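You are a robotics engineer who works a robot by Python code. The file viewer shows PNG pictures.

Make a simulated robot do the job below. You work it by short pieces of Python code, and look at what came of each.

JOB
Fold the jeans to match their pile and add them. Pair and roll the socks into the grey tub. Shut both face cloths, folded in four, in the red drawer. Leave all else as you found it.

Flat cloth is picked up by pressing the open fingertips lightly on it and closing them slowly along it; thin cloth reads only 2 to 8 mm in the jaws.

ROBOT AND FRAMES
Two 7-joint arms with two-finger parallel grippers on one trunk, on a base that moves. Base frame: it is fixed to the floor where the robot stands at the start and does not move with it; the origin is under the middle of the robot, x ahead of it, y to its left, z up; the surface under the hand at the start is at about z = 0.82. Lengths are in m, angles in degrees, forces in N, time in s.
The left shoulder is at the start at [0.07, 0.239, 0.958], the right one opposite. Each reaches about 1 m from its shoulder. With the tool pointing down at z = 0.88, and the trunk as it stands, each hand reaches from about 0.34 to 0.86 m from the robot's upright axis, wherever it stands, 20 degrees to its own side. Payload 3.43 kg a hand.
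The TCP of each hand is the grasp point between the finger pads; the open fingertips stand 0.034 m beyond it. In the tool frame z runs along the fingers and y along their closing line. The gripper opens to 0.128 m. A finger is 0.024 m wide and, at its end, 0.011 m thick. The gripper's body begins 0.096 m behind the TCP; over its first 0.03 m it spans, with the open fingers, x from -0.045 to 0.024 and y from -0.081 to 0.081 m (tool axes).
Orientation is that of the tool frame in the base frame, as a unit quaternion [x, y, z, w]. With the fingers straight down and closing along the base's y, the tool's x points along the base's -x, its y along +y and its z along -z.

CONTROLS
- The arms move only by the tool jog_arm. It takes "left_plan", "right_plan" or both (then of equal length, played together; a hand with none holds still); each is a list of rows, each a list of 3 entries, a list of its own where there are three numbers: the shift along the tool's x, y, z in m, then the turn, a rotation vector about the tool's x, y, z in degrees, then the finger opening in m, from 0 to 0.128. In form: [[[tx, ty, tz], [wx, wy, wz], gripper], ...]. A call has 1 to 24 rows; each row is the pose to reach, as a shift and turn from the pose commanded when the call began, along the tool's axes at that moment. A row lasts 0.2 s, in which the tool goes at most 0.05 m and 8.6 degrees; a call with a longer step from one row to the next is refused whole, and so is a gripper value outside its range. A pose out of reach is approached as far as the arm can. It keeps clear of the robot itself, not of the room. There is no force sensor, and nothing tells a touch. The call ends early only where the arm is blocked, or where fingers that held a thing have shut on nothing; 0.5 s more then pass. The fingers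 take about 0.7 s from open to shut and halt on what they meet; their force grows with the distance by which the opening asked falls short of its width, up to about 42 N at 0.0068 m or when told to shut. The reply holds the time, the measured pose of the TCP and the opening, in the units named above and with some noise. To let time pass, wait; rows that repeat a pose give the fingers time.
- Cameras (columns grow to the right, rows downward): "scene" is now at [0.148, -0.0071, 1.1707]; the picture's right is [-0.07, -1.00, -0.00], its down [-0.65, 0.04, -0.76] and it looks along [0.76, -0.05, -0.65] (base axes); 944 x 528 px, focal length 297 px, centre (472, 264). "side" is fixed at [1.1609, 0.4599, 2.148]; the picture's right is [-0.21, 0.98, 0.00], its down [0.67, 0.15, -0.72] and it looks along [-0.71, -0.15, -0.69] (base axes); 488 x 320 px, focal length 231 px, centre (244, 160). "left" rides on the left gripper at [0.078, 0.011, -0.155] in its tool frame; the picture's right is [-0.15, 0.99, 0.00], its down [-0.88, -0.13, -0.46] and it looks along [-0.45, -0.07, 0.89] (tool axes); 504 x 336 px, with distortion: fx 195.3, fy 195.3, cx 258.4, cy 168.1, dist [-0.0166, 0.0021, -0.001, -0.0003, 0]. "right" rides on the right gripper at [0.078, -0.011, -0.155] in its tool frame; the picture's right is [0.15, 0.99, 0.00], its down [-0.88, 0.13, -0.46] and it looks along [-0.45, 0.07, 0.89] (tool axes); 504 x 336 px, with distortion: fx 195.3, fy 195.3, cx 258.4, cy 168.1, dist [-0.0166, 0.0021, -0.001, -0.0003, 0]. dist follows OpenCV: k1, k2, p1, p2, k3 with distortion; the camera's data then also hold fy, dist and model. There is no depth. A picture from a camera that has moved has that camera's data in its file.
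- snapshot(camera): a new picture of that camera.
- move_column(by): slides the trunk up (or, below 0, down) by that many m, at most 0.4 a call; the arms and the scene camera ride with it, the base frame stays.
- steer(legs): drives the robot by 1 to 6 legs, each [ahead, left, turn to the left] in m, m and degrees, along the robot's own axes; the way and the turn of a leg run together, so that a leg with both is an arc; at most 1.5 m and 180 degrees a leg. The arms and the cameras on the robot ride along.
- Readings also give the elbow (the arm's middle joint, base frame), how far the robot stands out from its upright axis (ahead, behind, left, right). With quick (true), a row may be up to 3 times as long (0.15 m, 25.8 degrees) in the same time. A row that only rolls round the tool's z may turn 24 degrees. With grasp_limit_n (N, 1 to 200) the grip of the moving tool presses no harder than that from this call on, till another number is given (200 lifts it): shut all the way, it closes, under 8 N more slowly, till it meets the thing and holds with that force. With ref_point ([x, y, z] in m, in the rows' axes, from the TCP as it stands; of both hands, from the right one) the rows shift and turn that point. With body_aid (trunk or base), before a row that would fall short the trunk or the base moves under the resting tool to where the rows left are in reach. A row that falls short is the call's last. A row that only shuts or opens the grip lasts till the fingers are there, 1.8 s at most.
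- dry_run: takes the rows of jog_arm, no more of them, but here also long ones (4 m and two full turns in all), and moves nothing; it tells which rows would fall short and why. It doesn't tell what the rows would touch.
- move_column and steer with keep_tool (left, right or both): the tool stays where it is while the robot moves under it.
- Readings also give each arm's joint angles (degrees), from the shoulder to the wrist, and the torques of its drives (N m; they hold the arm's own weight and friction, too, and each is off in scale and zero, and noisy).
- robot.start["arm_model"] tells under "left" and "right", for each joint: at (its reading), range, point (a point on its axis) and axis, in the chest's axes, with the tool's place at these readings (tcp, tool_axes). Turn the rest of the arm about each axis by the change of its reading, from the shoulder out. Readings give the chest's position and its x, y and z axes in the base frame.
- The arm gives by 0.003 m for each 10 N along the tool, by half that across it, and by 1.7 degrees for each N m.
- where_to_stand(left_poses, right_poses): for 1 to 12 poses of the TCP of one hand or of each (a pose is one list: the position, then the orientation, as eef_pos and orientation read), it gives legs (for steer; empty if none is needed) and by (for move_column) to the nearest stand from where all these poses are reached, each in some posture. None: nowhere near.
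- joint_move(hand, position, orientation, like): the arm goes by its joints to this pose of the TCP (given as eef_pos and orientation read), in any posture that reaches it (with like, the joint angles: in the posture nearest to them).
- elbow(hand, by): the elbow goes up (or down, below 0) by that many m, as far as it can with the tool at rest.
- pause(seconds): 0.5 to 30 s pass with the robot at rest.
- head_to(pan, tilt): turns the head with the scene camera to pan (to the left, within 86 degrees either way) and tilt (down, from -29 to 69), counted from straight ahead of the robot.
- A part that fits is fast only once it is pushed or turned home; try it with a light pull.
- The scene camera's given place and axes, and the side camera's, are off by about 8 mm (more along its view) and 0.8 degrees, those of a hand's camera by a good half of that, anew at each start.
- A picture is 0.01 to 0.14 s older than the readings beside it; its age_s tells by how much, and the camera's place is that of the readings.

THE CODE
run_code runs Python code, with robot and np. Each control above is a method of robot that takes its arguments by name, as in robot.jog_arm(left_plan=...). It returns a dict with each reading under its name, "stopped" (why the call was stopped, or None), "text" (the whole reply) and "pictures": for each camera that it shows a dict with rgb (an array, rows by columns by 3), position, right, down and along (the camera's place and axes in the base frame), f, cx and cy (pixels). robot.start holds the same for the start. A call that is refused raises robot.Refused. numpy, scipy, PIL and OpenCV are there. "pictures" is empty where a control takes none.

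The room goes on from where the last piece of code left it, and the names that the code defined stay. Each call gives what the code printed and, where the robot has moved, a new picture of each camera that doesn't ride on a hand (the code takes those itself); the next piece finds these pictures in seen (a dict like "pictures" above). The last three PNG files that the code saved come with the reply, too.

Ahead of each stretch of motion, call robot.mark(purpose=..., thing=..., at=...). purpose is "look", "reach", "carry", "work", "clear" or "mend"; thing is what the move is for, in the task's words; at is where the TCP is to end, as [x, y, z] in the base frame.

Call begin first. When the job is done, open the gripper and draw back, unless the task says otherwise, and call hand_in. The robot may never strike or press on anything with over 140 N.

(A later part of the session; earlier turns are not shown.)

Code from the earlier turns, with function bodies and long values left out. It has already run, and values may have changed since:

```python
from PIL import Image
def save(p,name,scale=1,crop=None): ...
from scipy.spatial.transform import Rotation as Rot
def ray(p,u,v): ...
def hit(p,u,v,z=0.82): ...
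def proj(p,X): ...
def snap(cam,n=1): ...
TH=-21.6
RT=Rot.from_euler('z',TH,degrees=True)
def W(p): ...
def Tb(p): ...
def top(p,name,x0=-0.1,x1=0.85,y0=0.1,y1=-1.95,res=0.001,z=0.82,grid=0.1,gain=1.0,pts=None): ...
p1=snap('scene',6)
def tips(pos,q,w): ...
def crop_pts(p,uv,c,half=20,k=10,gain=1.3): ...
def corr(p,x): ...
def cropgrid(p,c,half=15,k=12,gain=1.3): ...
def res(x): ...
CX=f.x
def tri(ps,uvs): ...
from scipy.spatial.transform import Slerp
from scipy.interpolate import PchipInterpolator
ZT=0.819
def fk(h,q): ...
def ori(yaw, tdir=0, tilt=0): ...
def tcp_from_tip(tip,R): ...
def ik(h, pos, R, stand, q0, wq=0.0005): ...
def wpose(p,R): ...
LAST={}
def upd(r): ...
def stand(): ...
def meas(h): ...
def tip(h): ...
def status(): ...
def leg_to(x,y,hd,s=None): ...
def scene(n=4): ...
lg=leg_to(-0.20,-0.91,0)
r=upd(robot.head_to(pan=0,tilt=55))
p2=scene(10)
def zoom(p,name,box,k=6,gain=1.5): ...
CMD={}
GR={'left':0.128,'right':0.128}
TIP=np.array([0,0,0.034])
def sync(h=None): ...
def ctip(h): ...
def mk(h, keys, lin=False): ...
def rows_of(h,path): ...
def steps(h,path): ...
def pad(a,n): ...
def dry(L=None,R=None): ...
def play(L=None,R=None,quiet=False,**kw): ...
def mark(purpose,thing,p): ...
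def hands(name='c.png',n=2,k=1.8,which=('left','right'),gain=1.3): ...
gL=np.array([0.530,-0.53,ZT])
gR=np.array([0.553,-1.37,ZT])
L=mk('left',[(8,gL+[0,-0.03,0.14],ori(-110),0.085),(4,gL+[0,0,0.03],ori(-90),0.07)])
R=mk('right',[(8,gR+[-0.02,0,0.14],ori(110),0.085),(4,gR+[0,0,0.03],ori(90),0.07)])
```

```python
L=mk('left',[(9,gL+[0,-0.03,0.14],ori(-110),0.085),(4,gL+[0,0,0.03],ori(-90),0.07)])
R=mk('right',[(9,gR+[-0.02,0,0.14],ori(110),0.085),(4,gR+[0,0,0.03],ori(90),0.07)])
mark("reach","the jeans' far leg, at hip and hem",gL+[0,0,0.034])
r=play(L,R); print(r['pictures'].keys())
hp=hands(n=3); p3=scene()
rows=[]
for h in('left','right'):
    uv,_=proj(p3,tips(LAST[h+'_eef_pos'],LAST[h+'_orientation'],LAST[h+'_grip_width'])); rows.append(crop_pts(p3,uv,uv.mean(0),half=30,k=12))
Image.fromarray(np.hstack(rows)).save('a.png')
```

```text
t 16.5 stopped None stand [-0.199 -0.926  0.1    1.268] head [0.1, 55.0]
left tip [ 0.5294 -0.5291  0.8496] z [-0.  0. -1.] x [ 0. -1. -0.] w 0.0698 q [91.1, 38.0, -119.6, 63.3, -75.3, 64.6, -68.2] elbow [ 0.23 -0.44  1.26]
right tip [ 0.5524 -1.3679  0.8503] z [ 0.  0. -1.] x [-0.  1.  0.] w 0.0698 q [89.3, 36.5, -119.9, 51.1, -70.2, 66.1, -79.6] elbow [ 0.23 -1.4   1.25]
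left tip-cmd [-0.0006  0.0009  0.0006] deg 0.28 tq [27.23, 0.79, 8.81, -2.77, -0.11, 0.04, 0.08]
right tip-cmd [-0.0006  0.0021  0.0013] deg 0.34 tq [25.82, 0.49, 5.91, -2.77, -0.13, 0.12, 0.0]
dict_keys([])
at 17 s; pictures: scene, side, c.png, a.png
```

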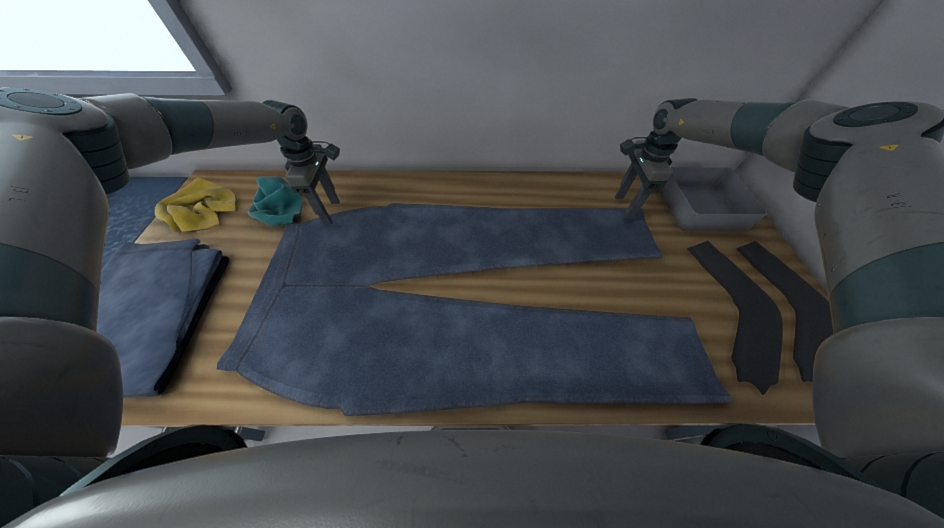

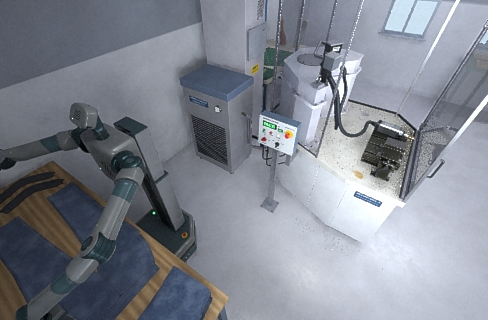

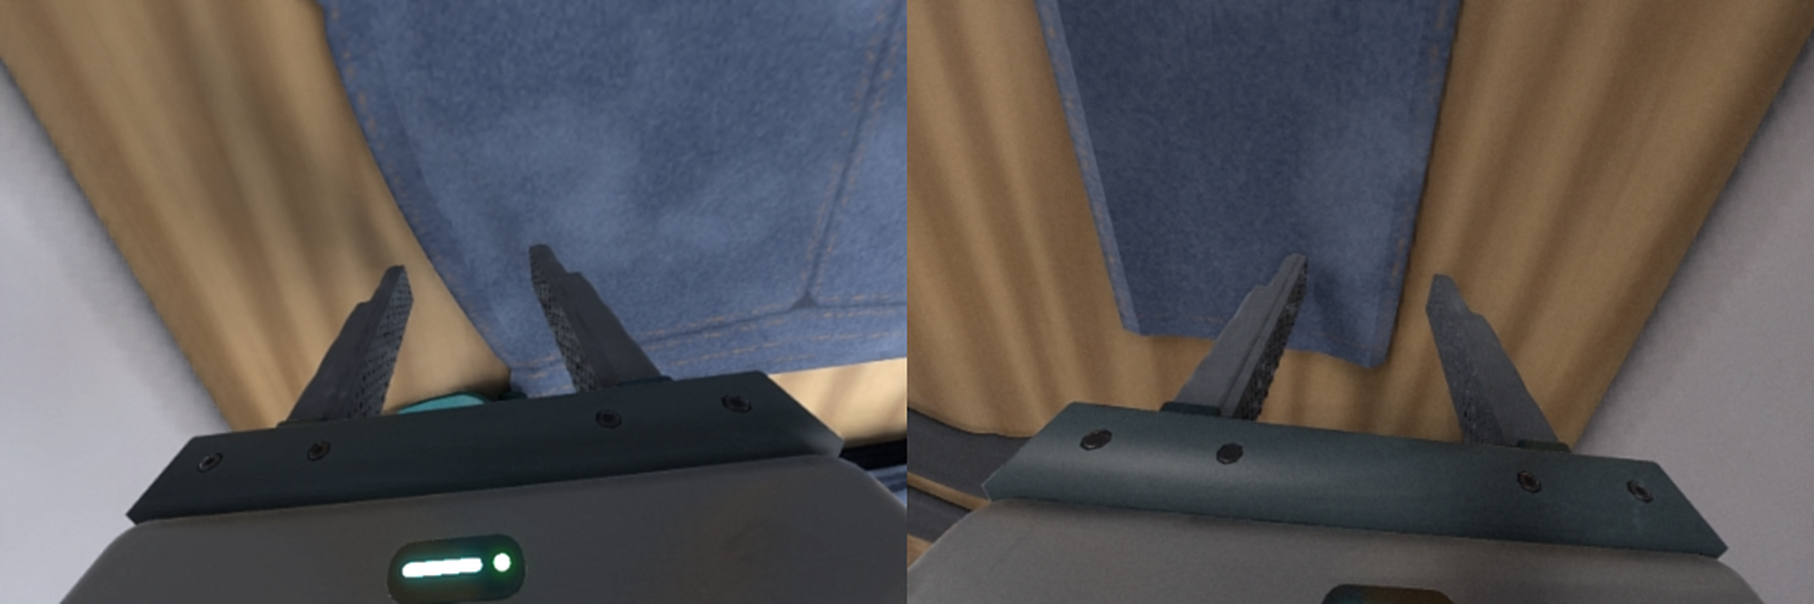

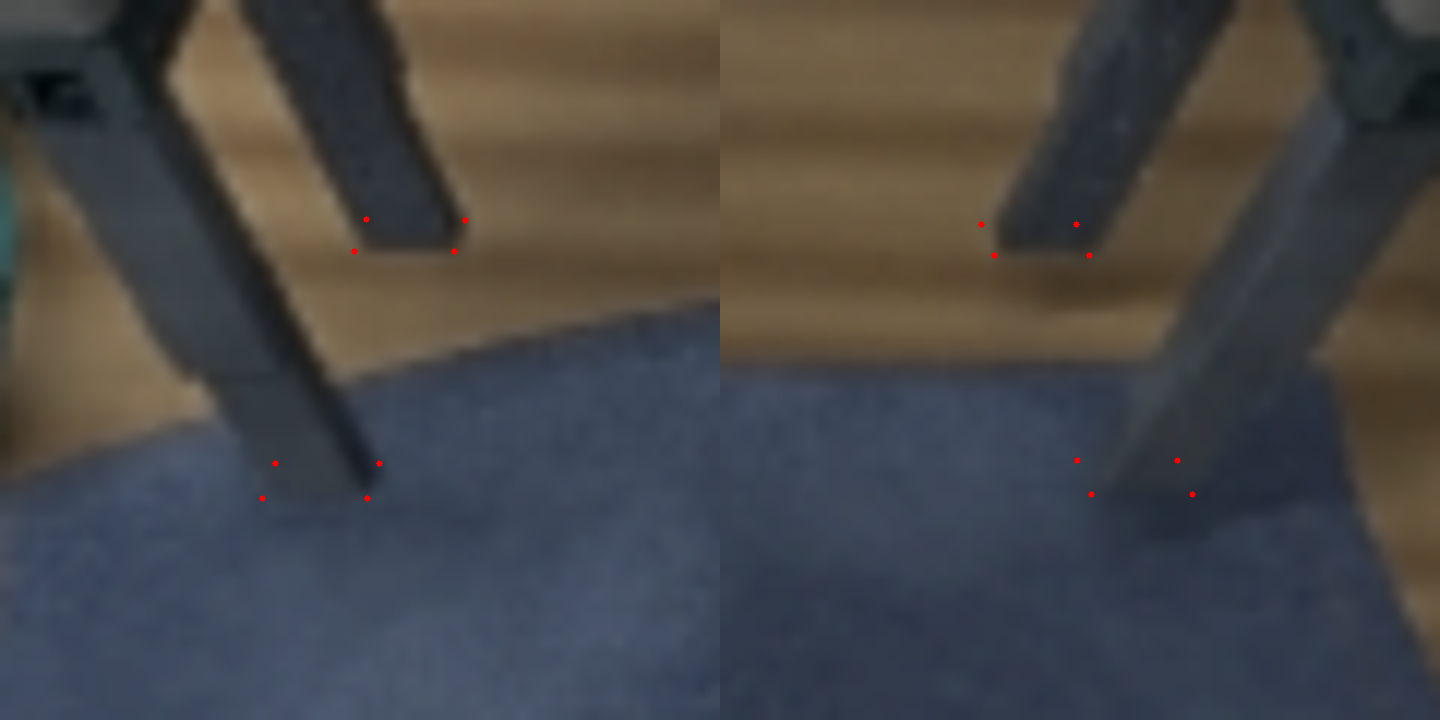

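```python
print(Tb(tri([hp['left'],p2],[(808/1.8,300/1.8),(70+963/4.5,165+545/4.5)])[0]))
print(Tb(tri([hp['right'],p2],[((1381-907)/1.8,367/1.8),(600+192/4.5,155+240/4.5)])[0]))
print(Tb(tri([hp['right'],p2],[((1124-907)/1.8,330/1.8),(600+277/4.5,155+461/4.5)])[0]))
def camtcp(h,n=5):
    # told tip position from hand-camera poses (no motion)
    o=[]
    for _ in range(n):
        p=robot.snapshot(camera=h)['pictures'][h]
        o.append(p['position'])
    return np.array(o)
print(camtcp('left'))
mark("reach","the jeans' far leg, at hip and hem",gL+[0,0,0.036])
r=play(mk('left',[(2,gL+[0,0,0.011],None,None),(2,gL+[0,0,0.002],None,None)]),mk('right',[(2,gR+[0,0,0.011],None,None),(2,gR+[0,0,0.002],None,None)]))
hp=hands(n=2)
```

```text
[ 0.3    -0.4661  0.8275]
[ 0.5707 -1.4457  0.8303]
[ 0.3892 -1.439   0.8294]
[[ 1.0834 -0.4588  1.0386]
 [ 1.0834 -0.4588  1.0386]
 [ 1.0834 -0.4588  1.0386]
 [ 1.0834 -0.4588  1.0386]
 [ 1.0834 -0.4588  1.0386]]
t 18.0 stopped None stand [-0.199 -0.926  0.1    1.268] head [0.1, 55.0]
left tip [ 0.5294 -0.5294  0.8229] z [-0. -0. -1.] x [ 0. -1.  0.] w 0.0698 q [88.2, 37.0, -119.2, 60.9, -75.5, 63.0, -69.1] elbow [ 0.23 -0.45  1.24]
right tip [ 0.5527 -1.3683  0.8229] z [ 0.  0. -1.] x [-0.  1.  0.] w 0.0698 q [86.2, 35.2, -119.2, 48.1, -70.0, 64.7, -81.1] elbow [ 0.24 -1.39  1.23]
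left tip-cmd [-0.0006  0.0006  0.0019] deg 0.3 tq [24.65, 0.25, 8.09, -3.0, 0.04, 0.02, 0.03]
right tip-cmd [-0.0003  0.0017  0.0019] deg 0.36 tq [23.96, 0.49, 5.51, -2.81, -0.11, 0.18, -0.09]
at 18 s; pictures: scene, side, c.png
```

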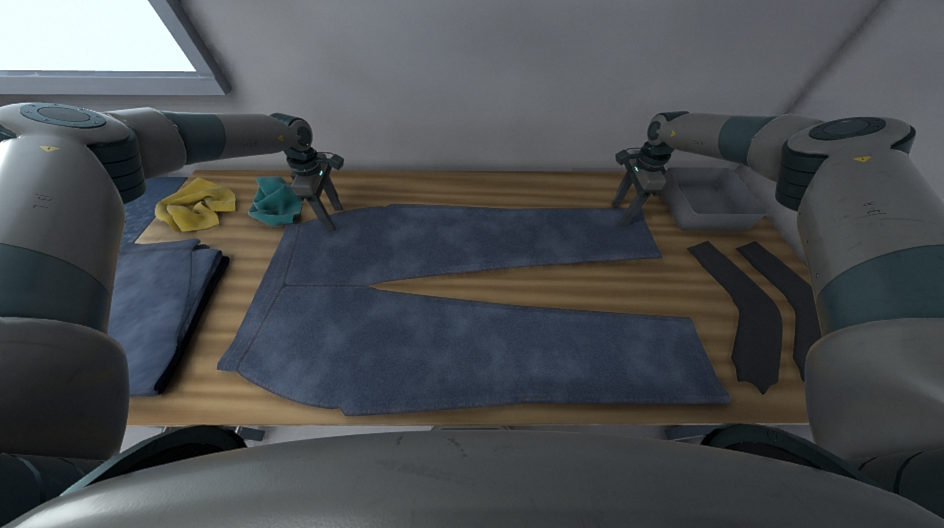

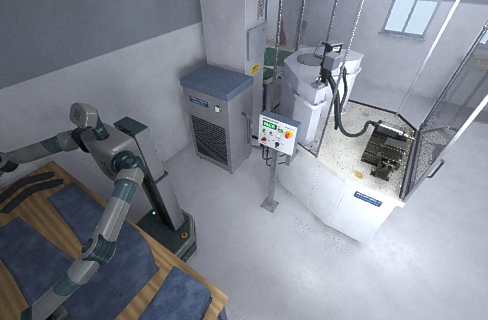

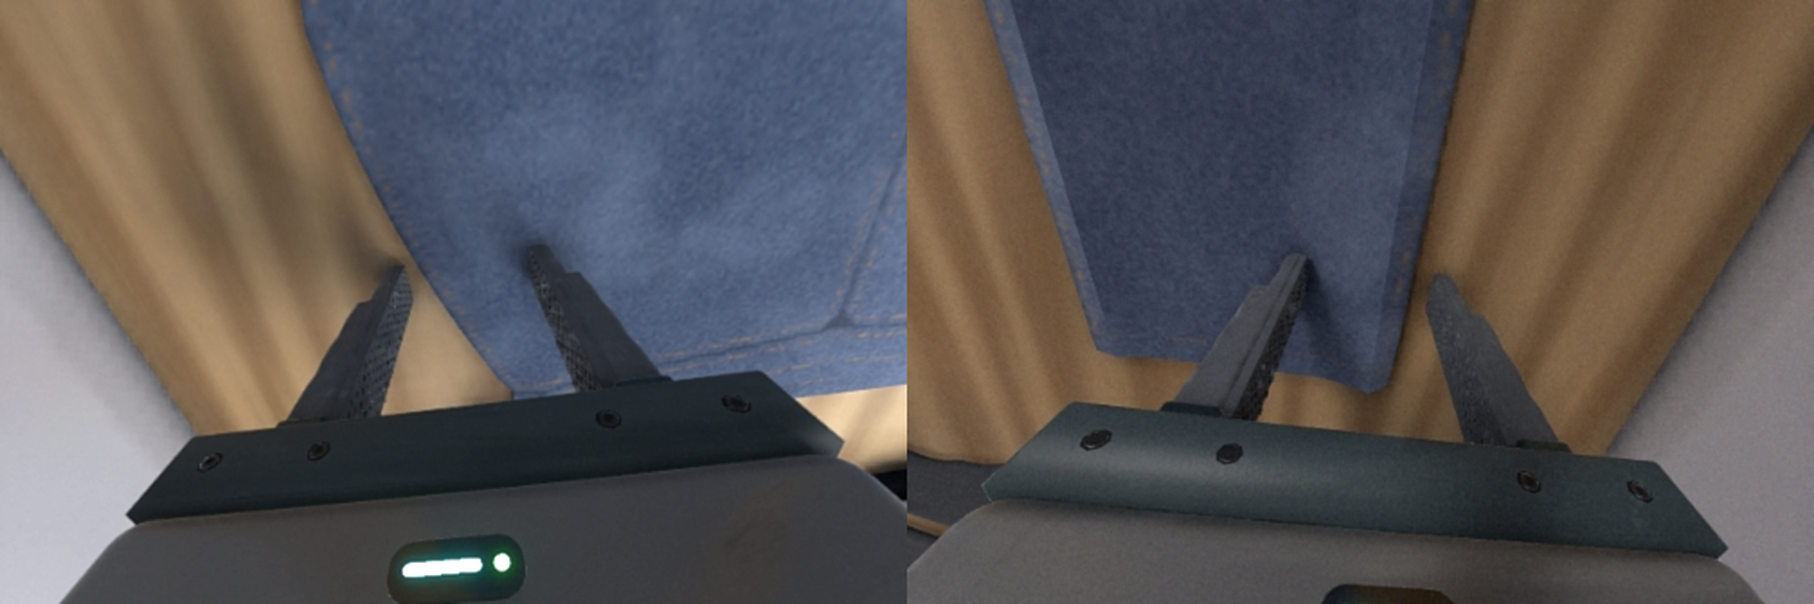

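```python
mark("work","pinch the jeans' far seam",gL+[-0.022,0,0.033])
def pinch(h,p,shift,n=8,g=0.0):
    return mk(h,[(1,p,None,None),(n,p+np.array(shift),None,g),(1,None,None,None)],lin=True)
r=play(pinch('left',gL+[0,0,-0.001],[-0.022,0,0]),pinch('right',gR+[0,0,-0.001],[-0.022,0,0]))
hp=hands(n=2)
```

```text
t 20.2 stopped None stand [-0.199 -0.926  0.1    1.268] head [0.1, 55.0]
left tip [ 0.5097 -0.5311  0.8244] z [ 0.01 -0.01 -1.  ] x [-0.   -1.    0.01] w 0.009 q [89.5, 40.0, -120.0, 67.7, -77.8, 61.1, -65.4] elbow [ 0.22 -0.43  1.25]
right tip [ 0.5319 -1.3676  0.8222] z [-0.    0.01 -1.  ] x [-0.    1.    0.01] w 0.0043 q [87.7, 38.4, -120.3, 55.6, -72.1, 62.9, -76.8] elbow [ 0.22 -1.41  1.24]
left tip-cmd [ 0.0017 -0.0011  0.0064] deg 0.69 tq [18.21, 1.87, 4.4, -1.22, -0.06, 1.01, 0.01]
right tip-cmd [0.0009 0.0024 0.0042] deg 0.34 tq [20.21, 2.33, 4.29, -1.52, -0.19, 0.79, -0.05]
at 20 s; pictures: scene, side, c.png
```

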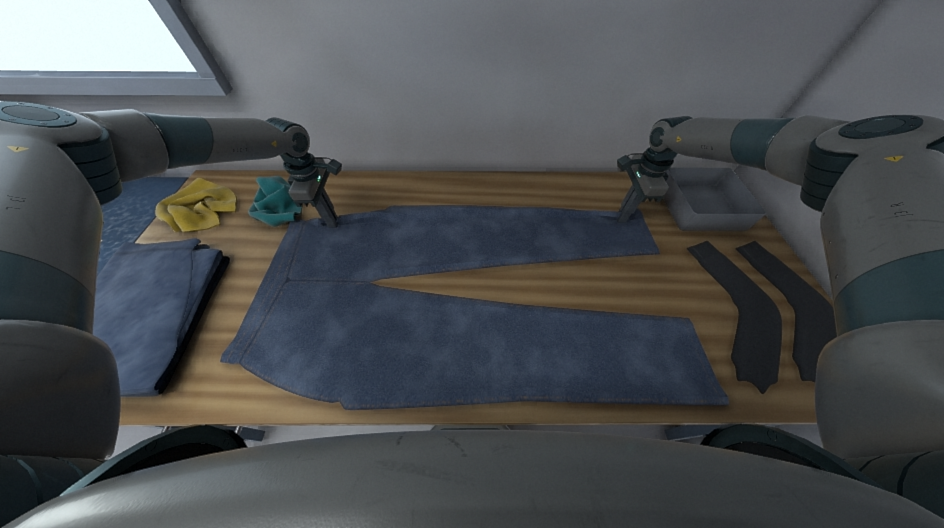

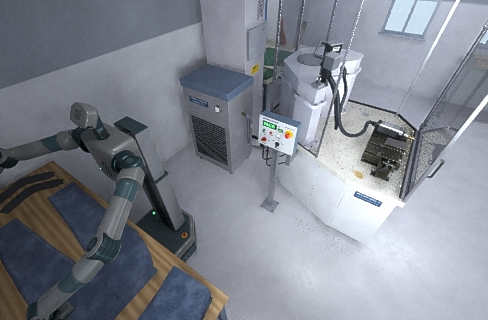

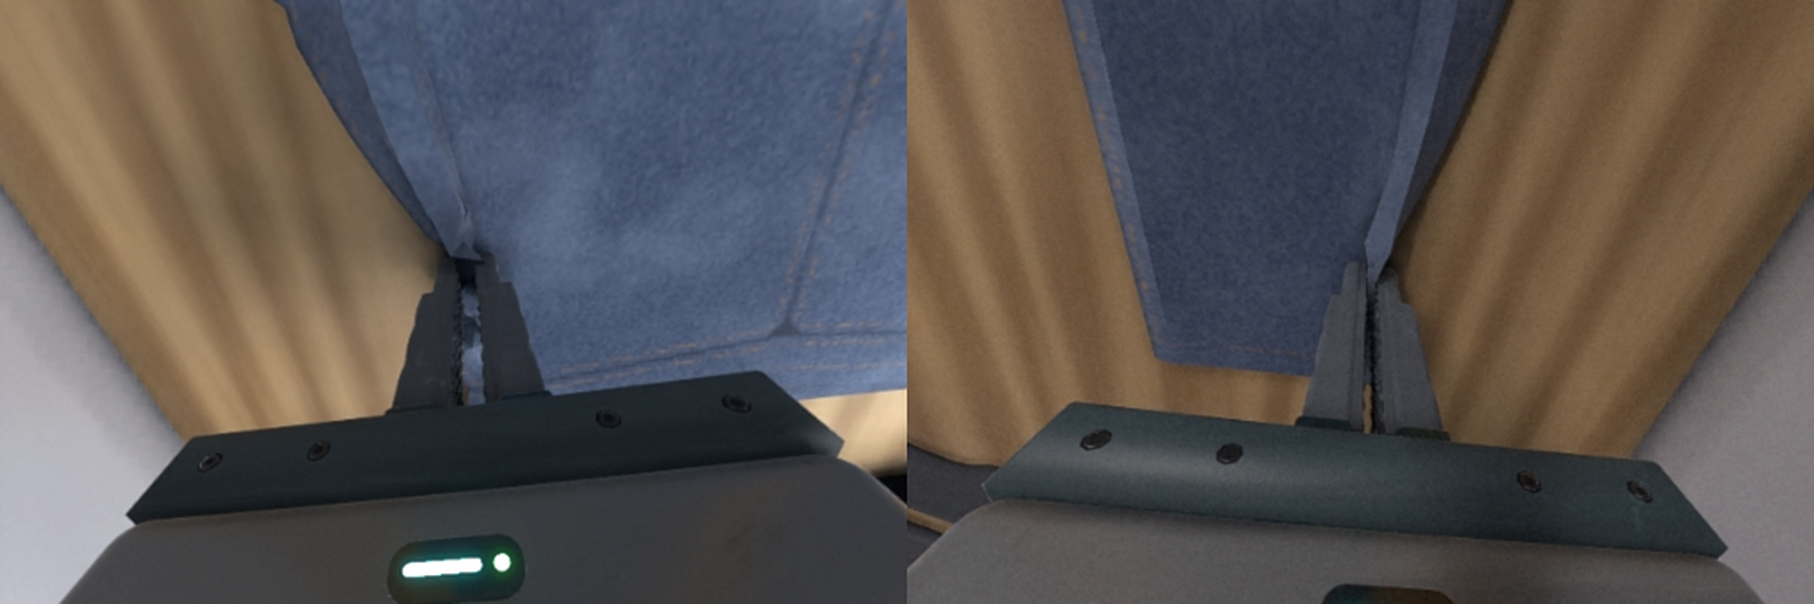

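```python
p3=scene(); top(p3,'a.png',x0=-0.03,x1=0.68,y0=-0.3,y1=-1.55,z=0.826,gain=1.5,res=0.0009,pts=[tip('left'),tip('right')])
pL=ctip('left'); pR=ctip('right')
mark("work","fold the jeans' far leg over the near one",[0.41,-0.53,1.02])
L=mk('left',[(2,pL+[-0.005,0,0.025],None,None),(7,[0.41,-0.527,ZT+0.150],None,None)])
R=mk('right',[(2,pR+[-0.005,0,0.025],None,None),(7,[0.415,-1.373,ZT+0.16],None,None)])
r=play(L,R)
hp=hands(n=2)
```

```text
t 22.6 stopped None stand [-0.199 -0.926  0.1    1.268] head [0.1, 55.0]
left tip [ 0.4086 -0.5274  0.9694] z [ 0.   -0.01 -1.  ] x [-0.   -1.    0.01] w 0.0078 q [109.1, 54.9, -122.5, 97.8, -81.0, 71.8, -51.9] elbow [ 0.13 -0.35  1.34]
right tip [ 0.4135 -1.3701  0.9797] z [-0.    0.01 -1.  ] x [-0.    1.    0.01] w 0.0043 q [109.4, 58.1, -121.4, 93.6, -80.3, 74.5, -58.7] elbow [ 0.11 -1.51  1.34]
left tip-cmd [-0.0014 -0.0004  0.0004] deg 0.36 tq [21.06, -3.65, 10.55, -3.38, -0.55, 0.58, 0.02]
right tip-cmd [-0.0015  0.0029  0.0007] deg 0.34 tq [19.37, -5.95, 8.62, -3.18, -0.63, 0.49, 0.02]
at 23 s; pictures: scene, side, a.png, c.png
```

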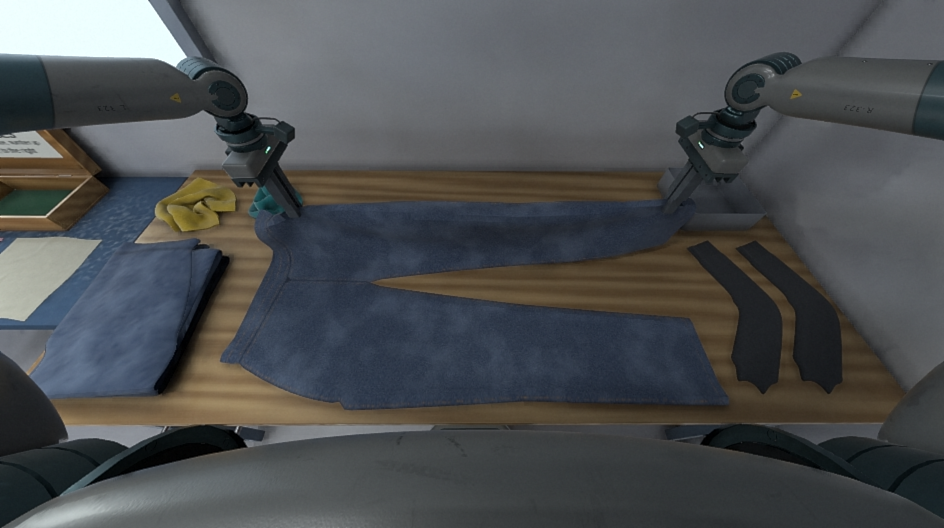

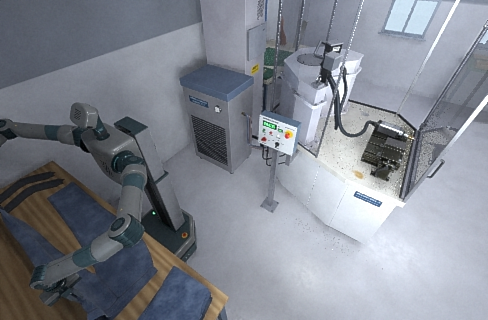

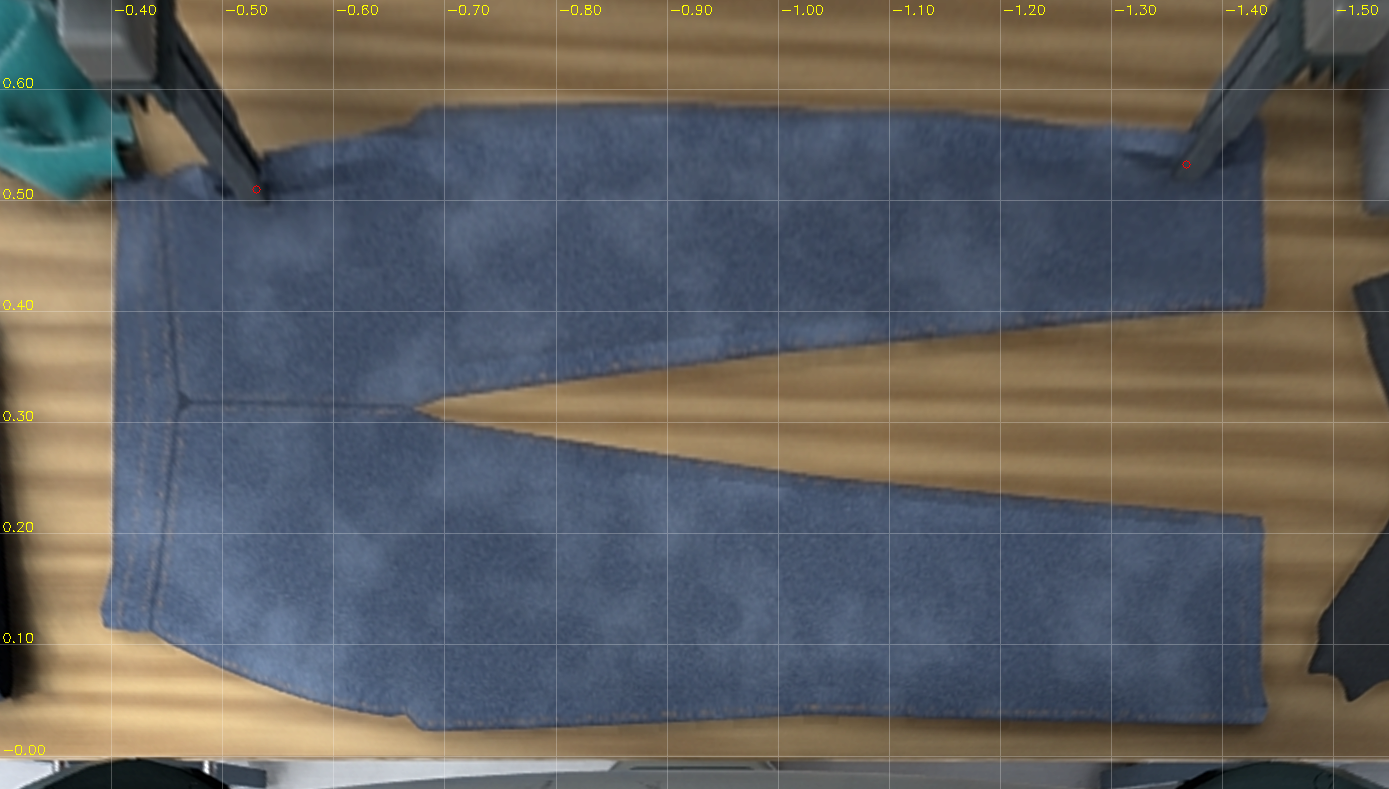

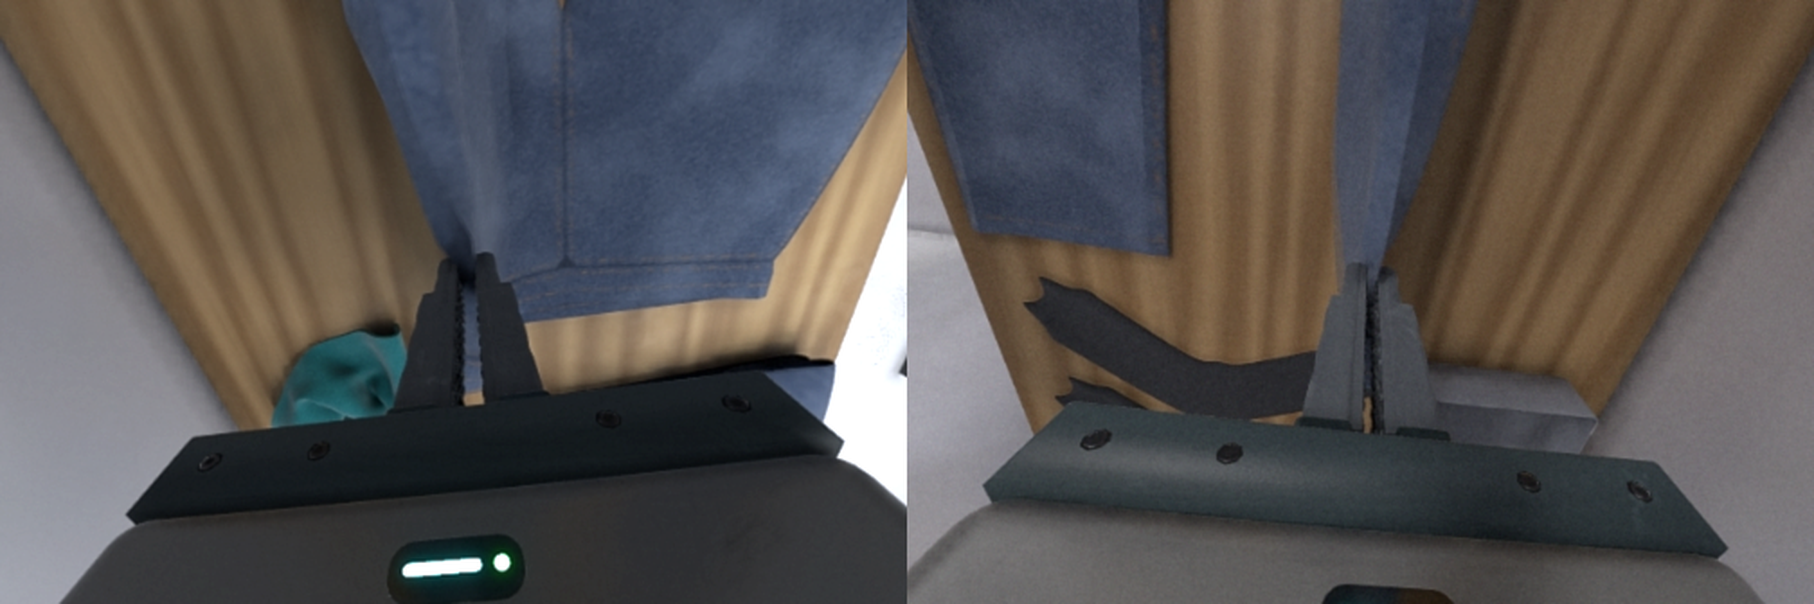

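```python
mark("work","fold the jeans' far leg over the near one",[0.255,-0.53,ZT+0.225])
L=mk('left',[(3,[0.372,-0.527,ZT+0.188],ori(-90,0,8),None)])
R=mk('right',[(3,[0.372,-1.373,ZT+0.20],ori(90,0,8),None)])
r=play(L,R,quiet=True)
r=upd(robot.steer(legs=[[-0.12,0,0]])); sync(); status()
hp=hands(n=2)
```

```text
t 26.6 stopped None stand [-0.316 -0.927  0.     1.268] head [0.1, 55.0]
left tip [ 0.2516 -0.5283  1.0066] z [ 0.14 -0.   -0.99] x [ 0. -1.  0.] w 0.0031 q [115.4, 63.6, -121.9, 112.9, -89.3, 71.7, -42.8] elbow [-0.05 -0.32  1.34]
right tip [ 0.2521 -1.3706  1.0184] z [ 0.14  0.   -0.99] x [-0.  1.  0.] w 0.0043 q [116.0, 68.0, -120.3, 109.2, -87.9, 74.9, -51.0] elbow [-0.07 -1.55  1.34]
at 27 s; pictures: scene, side, c.png
```

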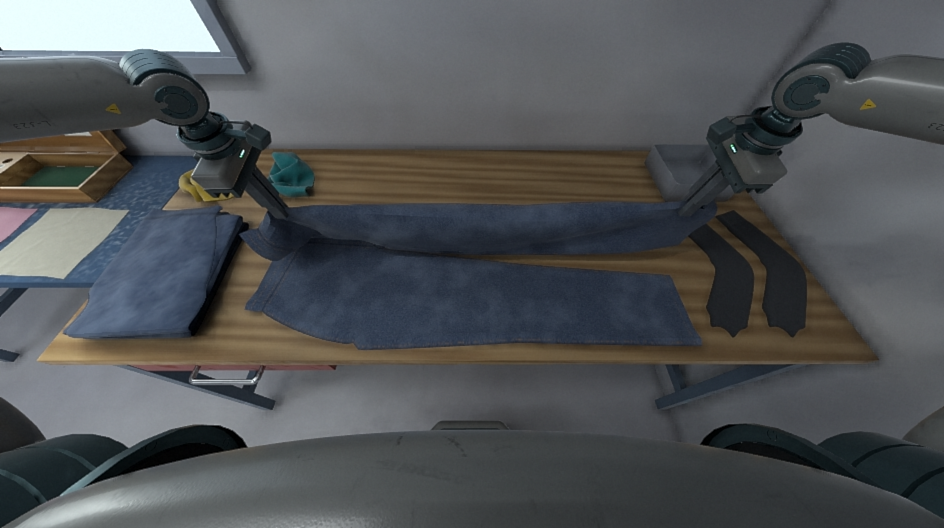

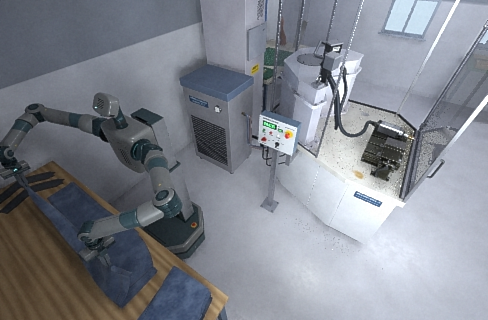

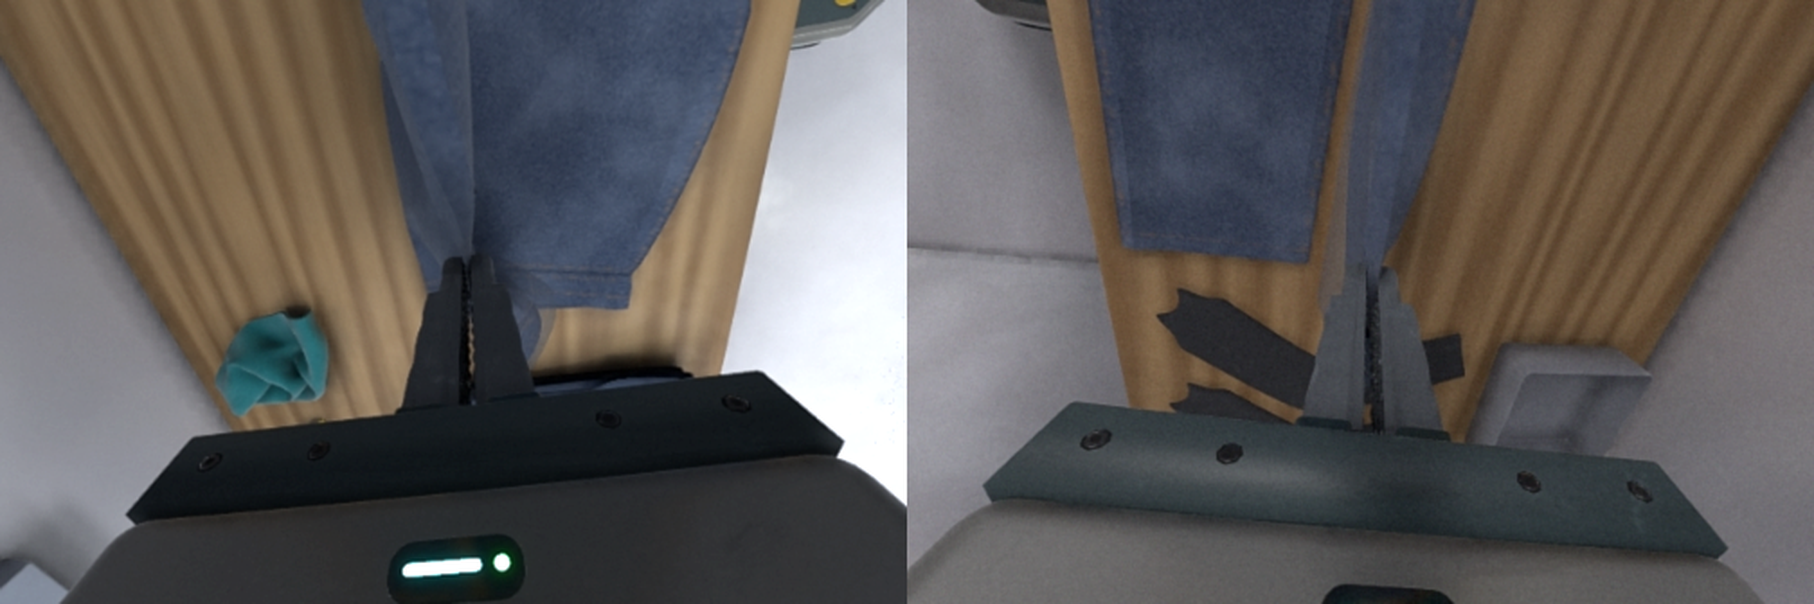

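```python
p4=scene(8); zoom(p4,'a.png',(220,170,480,360),6,1.7); zoom(p4,'b.png',(480,170,760,360),6,1.8)
s=snap('side',6); zoom(s,'c.png',(0,160,200,320),7,1.5)
```

```text
at 33 s; pictures: a.png, b.png, c.png
```

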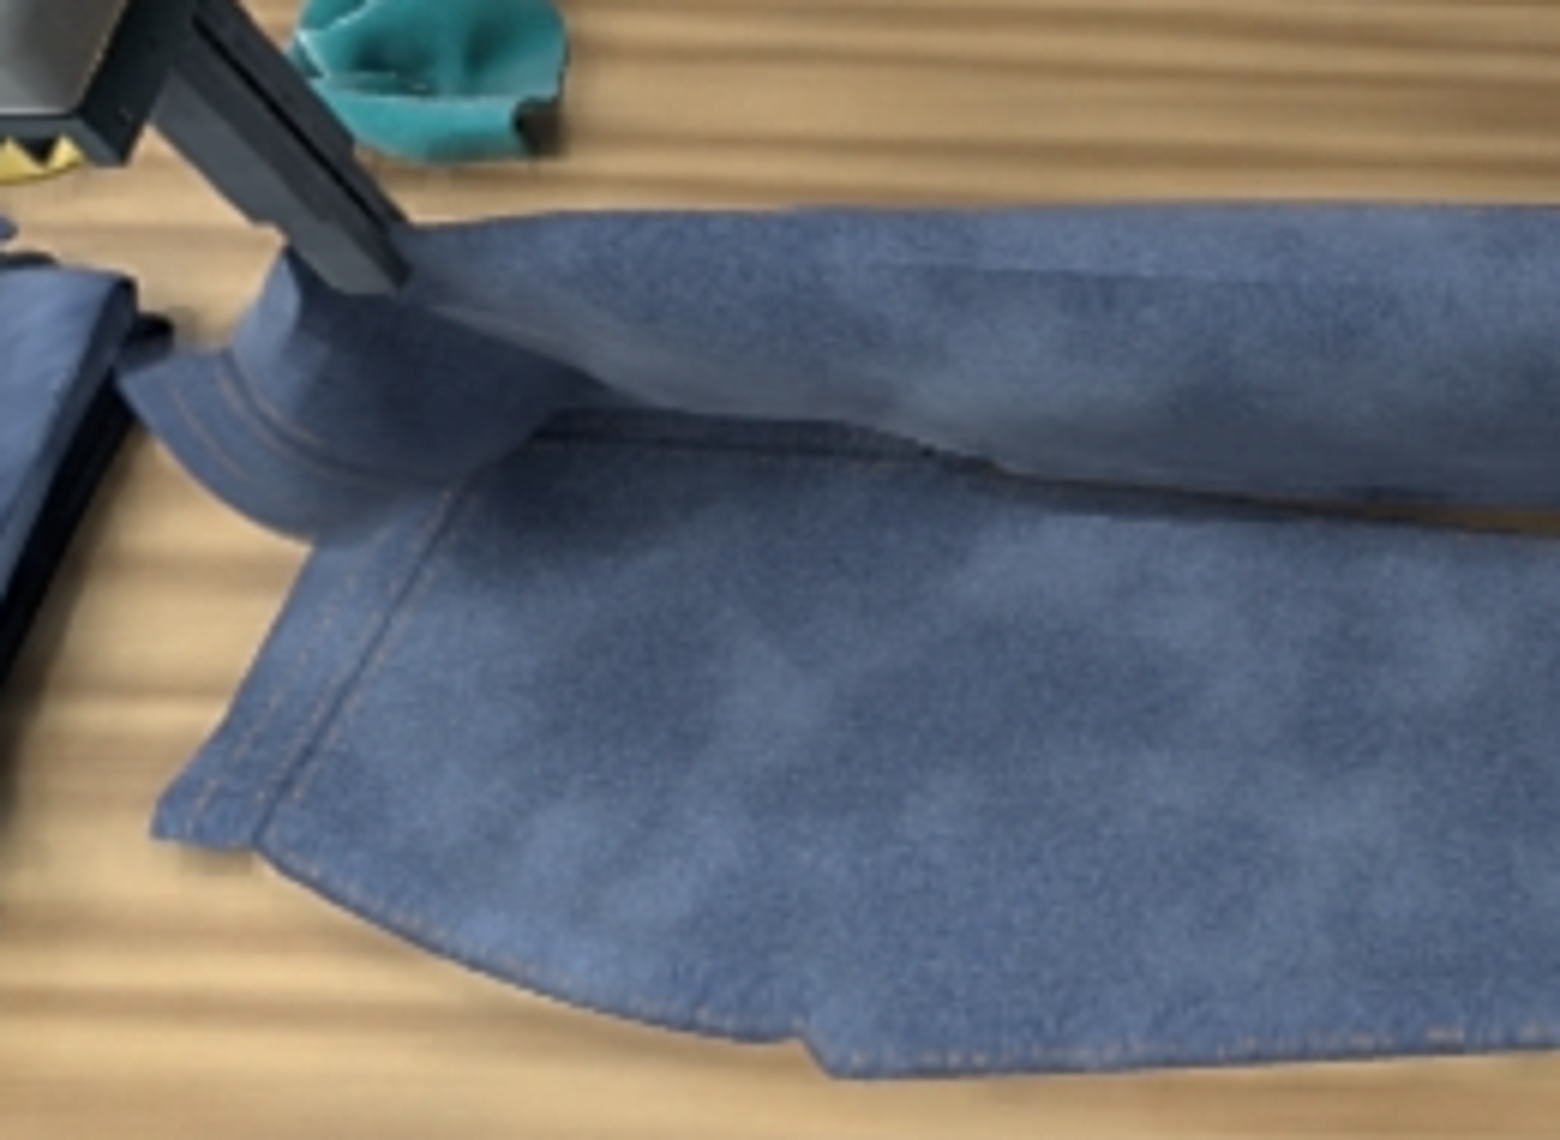

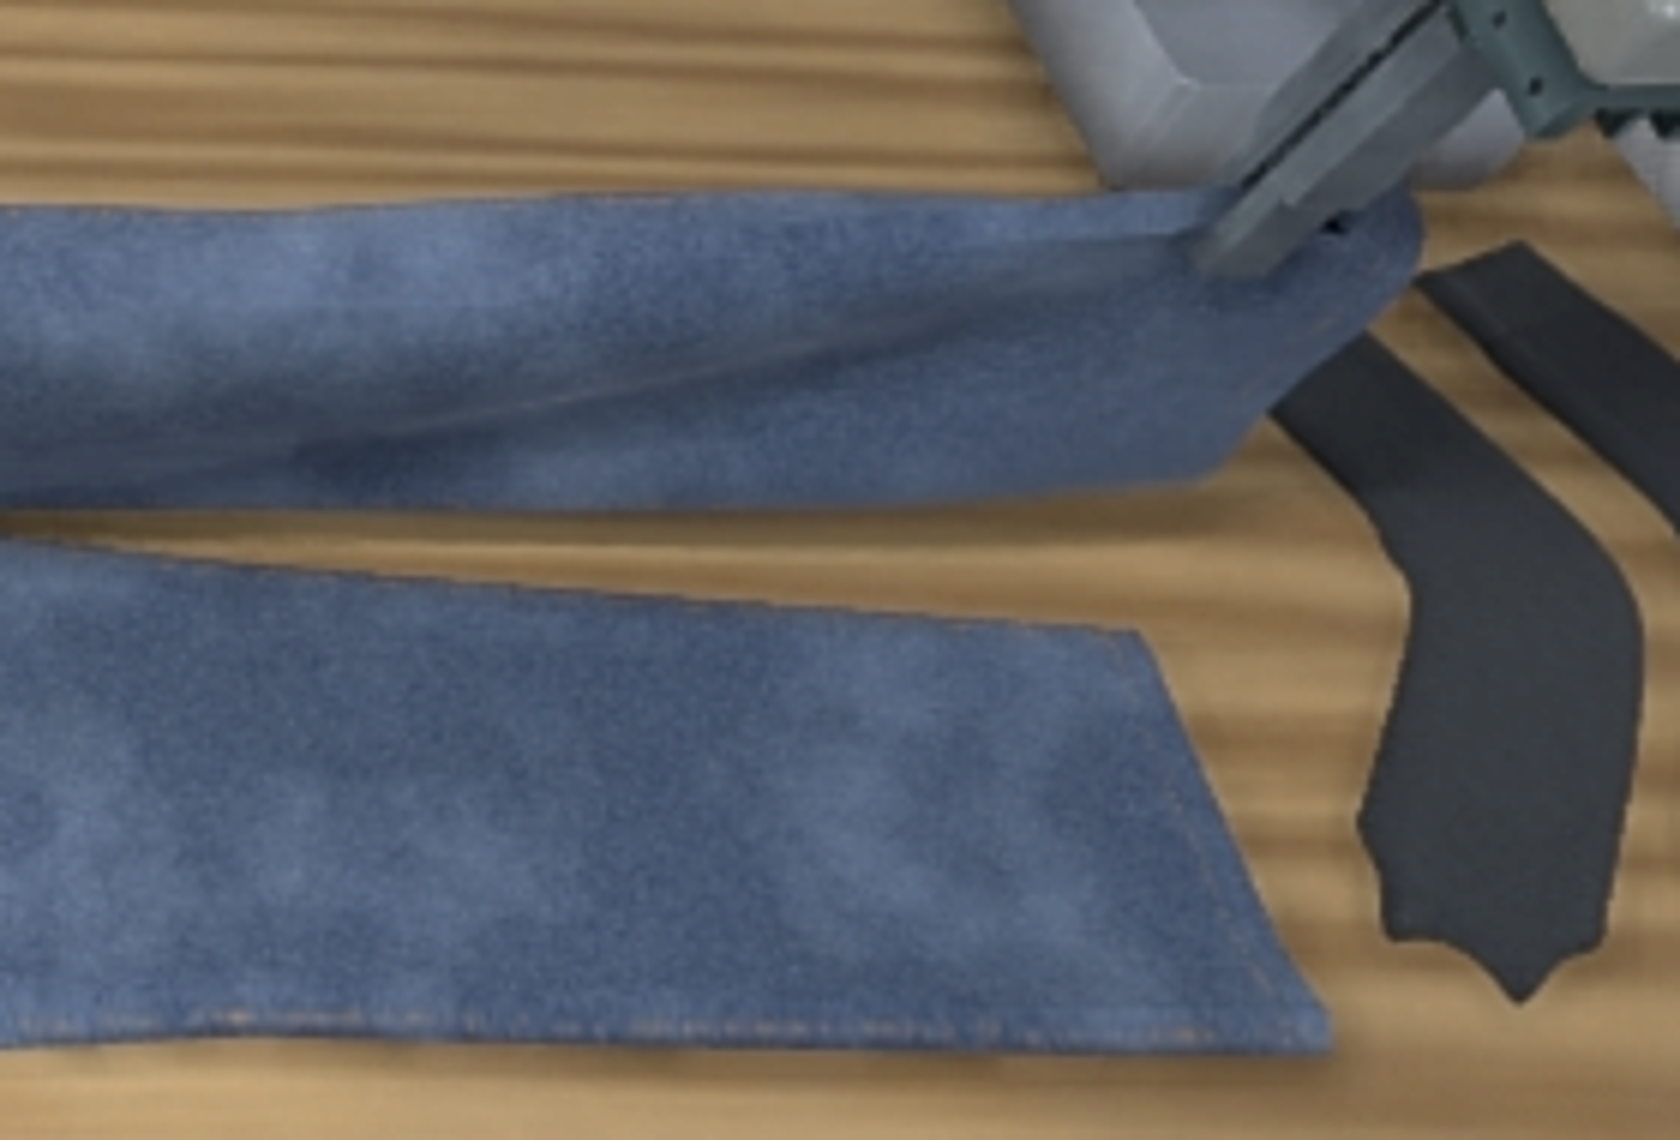

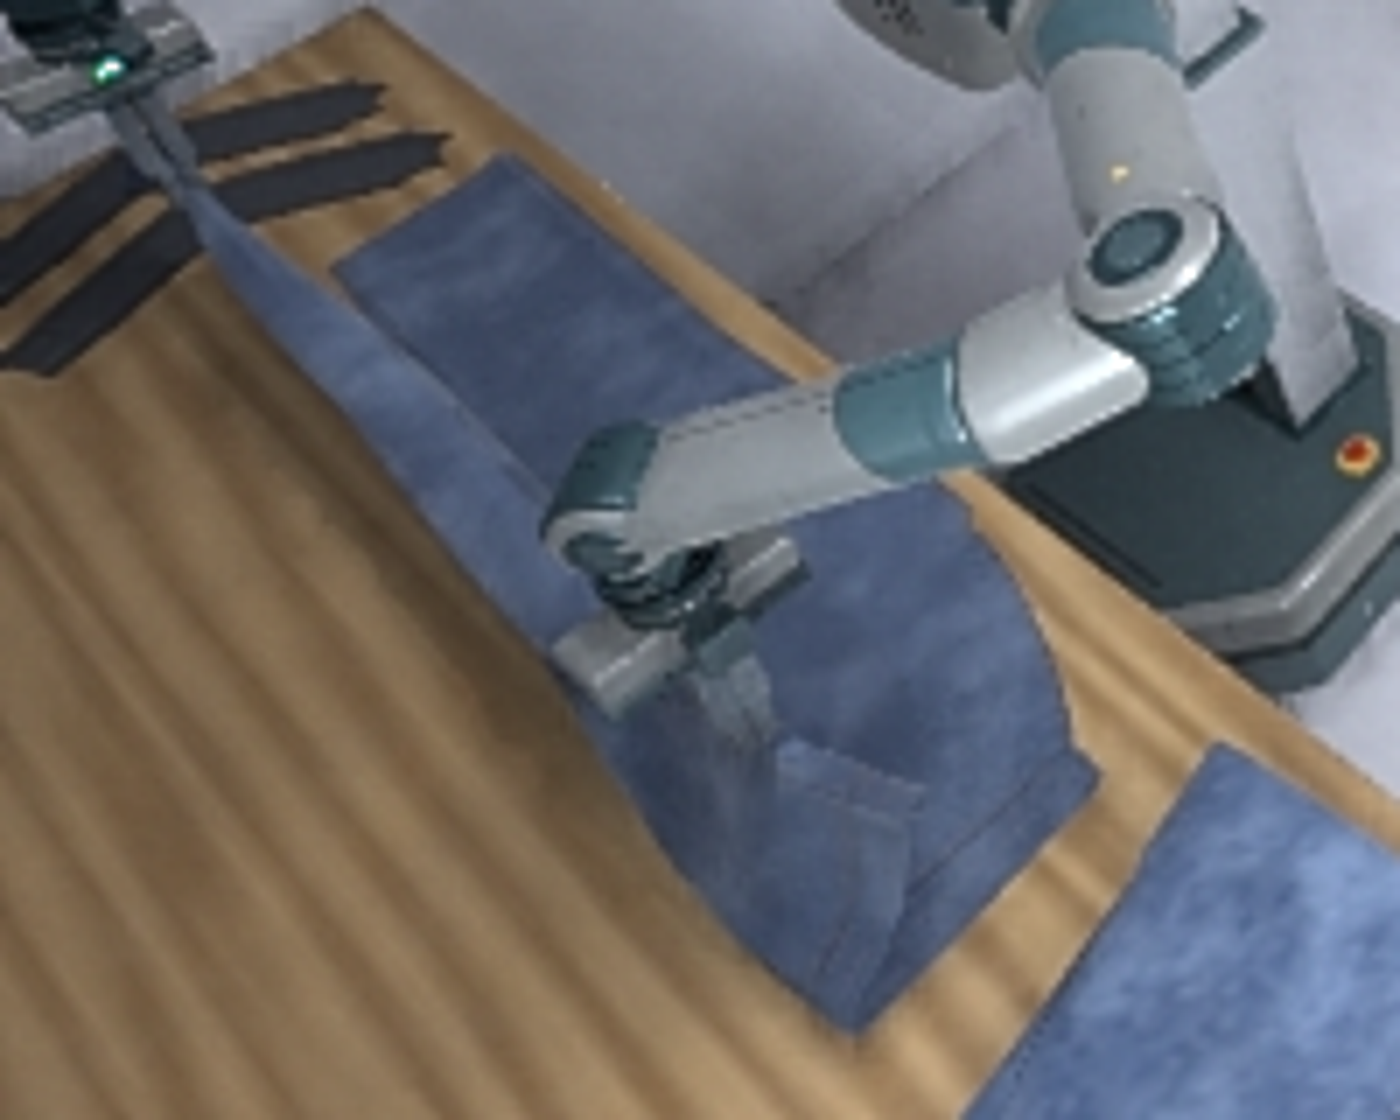

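```python
GR={'left':0.0,'right':0.0}
L=mk('left',[(4,[0.185,-0.53,ZT+0.135],ori(-90,0,25),None),(6,[0.118,-0.53,ZT+0.030],ori(-90,0,45),None)])
R=mk('right',[(4,[0.185,-1.372,ZT+0.135],ori(90,0,25),None),(6,[0.085,-1.372,ZT+0.028],ori(90,0,45),None)])
t=dry(L,R)
if 'every row' in t:
    mark("work","lay the jeans' far leg on the near one",L[-1][0])
    r=play(L,R); p4=scene(2); top(p4,'a.png',x0=-0.05,x1=0.45,y0=-0.3,y1=-1.55,z=0.833,gain=1.6,res=0.0008); hp=hands(n=1)
```

```text
left max step [0.024 4.198] rows 10
right max step [0.027 4.301] rows 10
right hand would fall short: row 9, 10 (row 9: joint 3, 5 at its end (1 is at the shoulder); short by 0.019 m and 3.0 degrees; another posture of the arm reaches the last pose; with body_aid the robot looks for a place from which the rows are in reach)
at 33 s; pictures: scene, side
```

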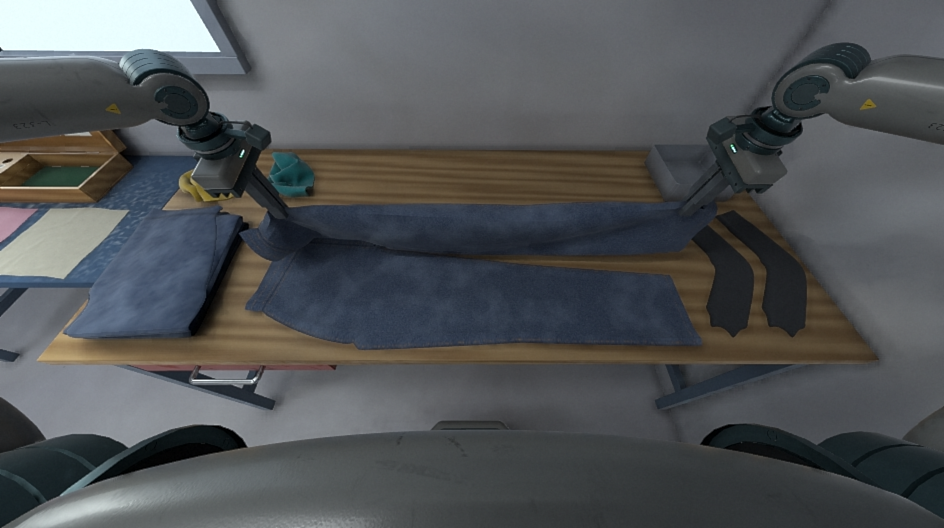

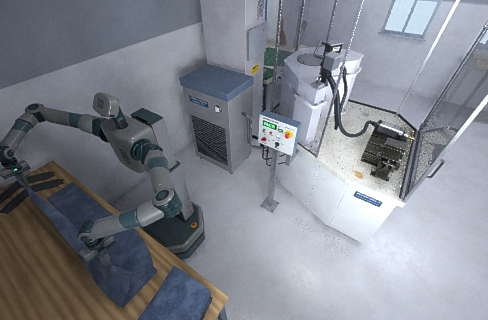

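```python
for tl in(38,34,30,26):
    L=mk('left',[(4,[0.185,-0.53,ZT+0.135],ori(-90,0,22),None),(6,[0.118,-0.53,ZT+0.030],ori(-90,0,tl+4),None)])
    R=mk('right',[(4,[0.185,-1.372,ZT+0.135],ori(90,0,20),None),(6,[0.085,-1.372,ZT+0.028],ori(90,0,tl),None)])
    R2=mk('right',[(4,[0.185,-1.372,ZT+0.135],ori(90,0,20),None),(6,[0.085,-1.372,ZT+0.028],ori(90,0,tl),None),(2,[0.055,-1.372,ZT+0.04],ori(90,0,tl),None)])
    t=dry(L,R2)
    if 'every row' in t: break
if 'every row' in t:
    print(tl)
    mark("work","lay the jeans' far leg on the near one",L[-1][0])
    r=play(L,R); p4=scene(2); top(p4,'a.png',x0=-0.05,x1=0.45,y0=-0.3,y1=-1.55,z=0.833,gain=1.6,res=0.0008); hp=hands(n=1)
```

```text
left max step [0.024 3.448] rows 12
right max step [0.031 3.052] rows 12
right hand would fall short: row 10, 11, 12 (row 10: joint 3, 5 at its end (1 is at the shoulder); short by 0.017 m and 3.0 degrees; another posture of the arm reaches the last pose; with body_aid the robot looks for a place from which the rows are in reach)
left max step [0.024 3.448] rows 12
right max step [0.03  3.052] rows 12
every row is in reach
34
t 38.0 stopped None stand [-0.316 -0.927 -0.1    1.268] head [0.1, 55.0]
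left tip [ 0.1171 -0.5304  0.8497] z [ 0.62  0.   -0.79] x [-0. -1. -0.] w 0.0031 q [-20.4, 73.3, -15.8, 141.6, -163.6, 61.6, -24.7] elbow [-0.26 -0.28  1.13]
right tip [ 0.0841 -1.3705  0.8484] z [ 0.56  0.01 -0.83] x [-0.    1.    0.01] w 0.0043 q [102.4, 95.5, -146.1, 139.6, -163.2, 48.4, -15.8] elbow [-0.26 -1.59  1.24]
left tip-cmd [-0.0009 -0.0004  0.0007] deg 0.13 tq [4.94, 16.25, 7.82, 3.64, -0.63, 0.08, 0.01]
right tip-cmd [-0.0009  0.0015  0.0014] deg 0.54 tq [4.5, -5.1, 5.64, 2.34, -0.58, 0.37, -0.07]
at 39 s; pictures: scene, side, a.png, c.png
```

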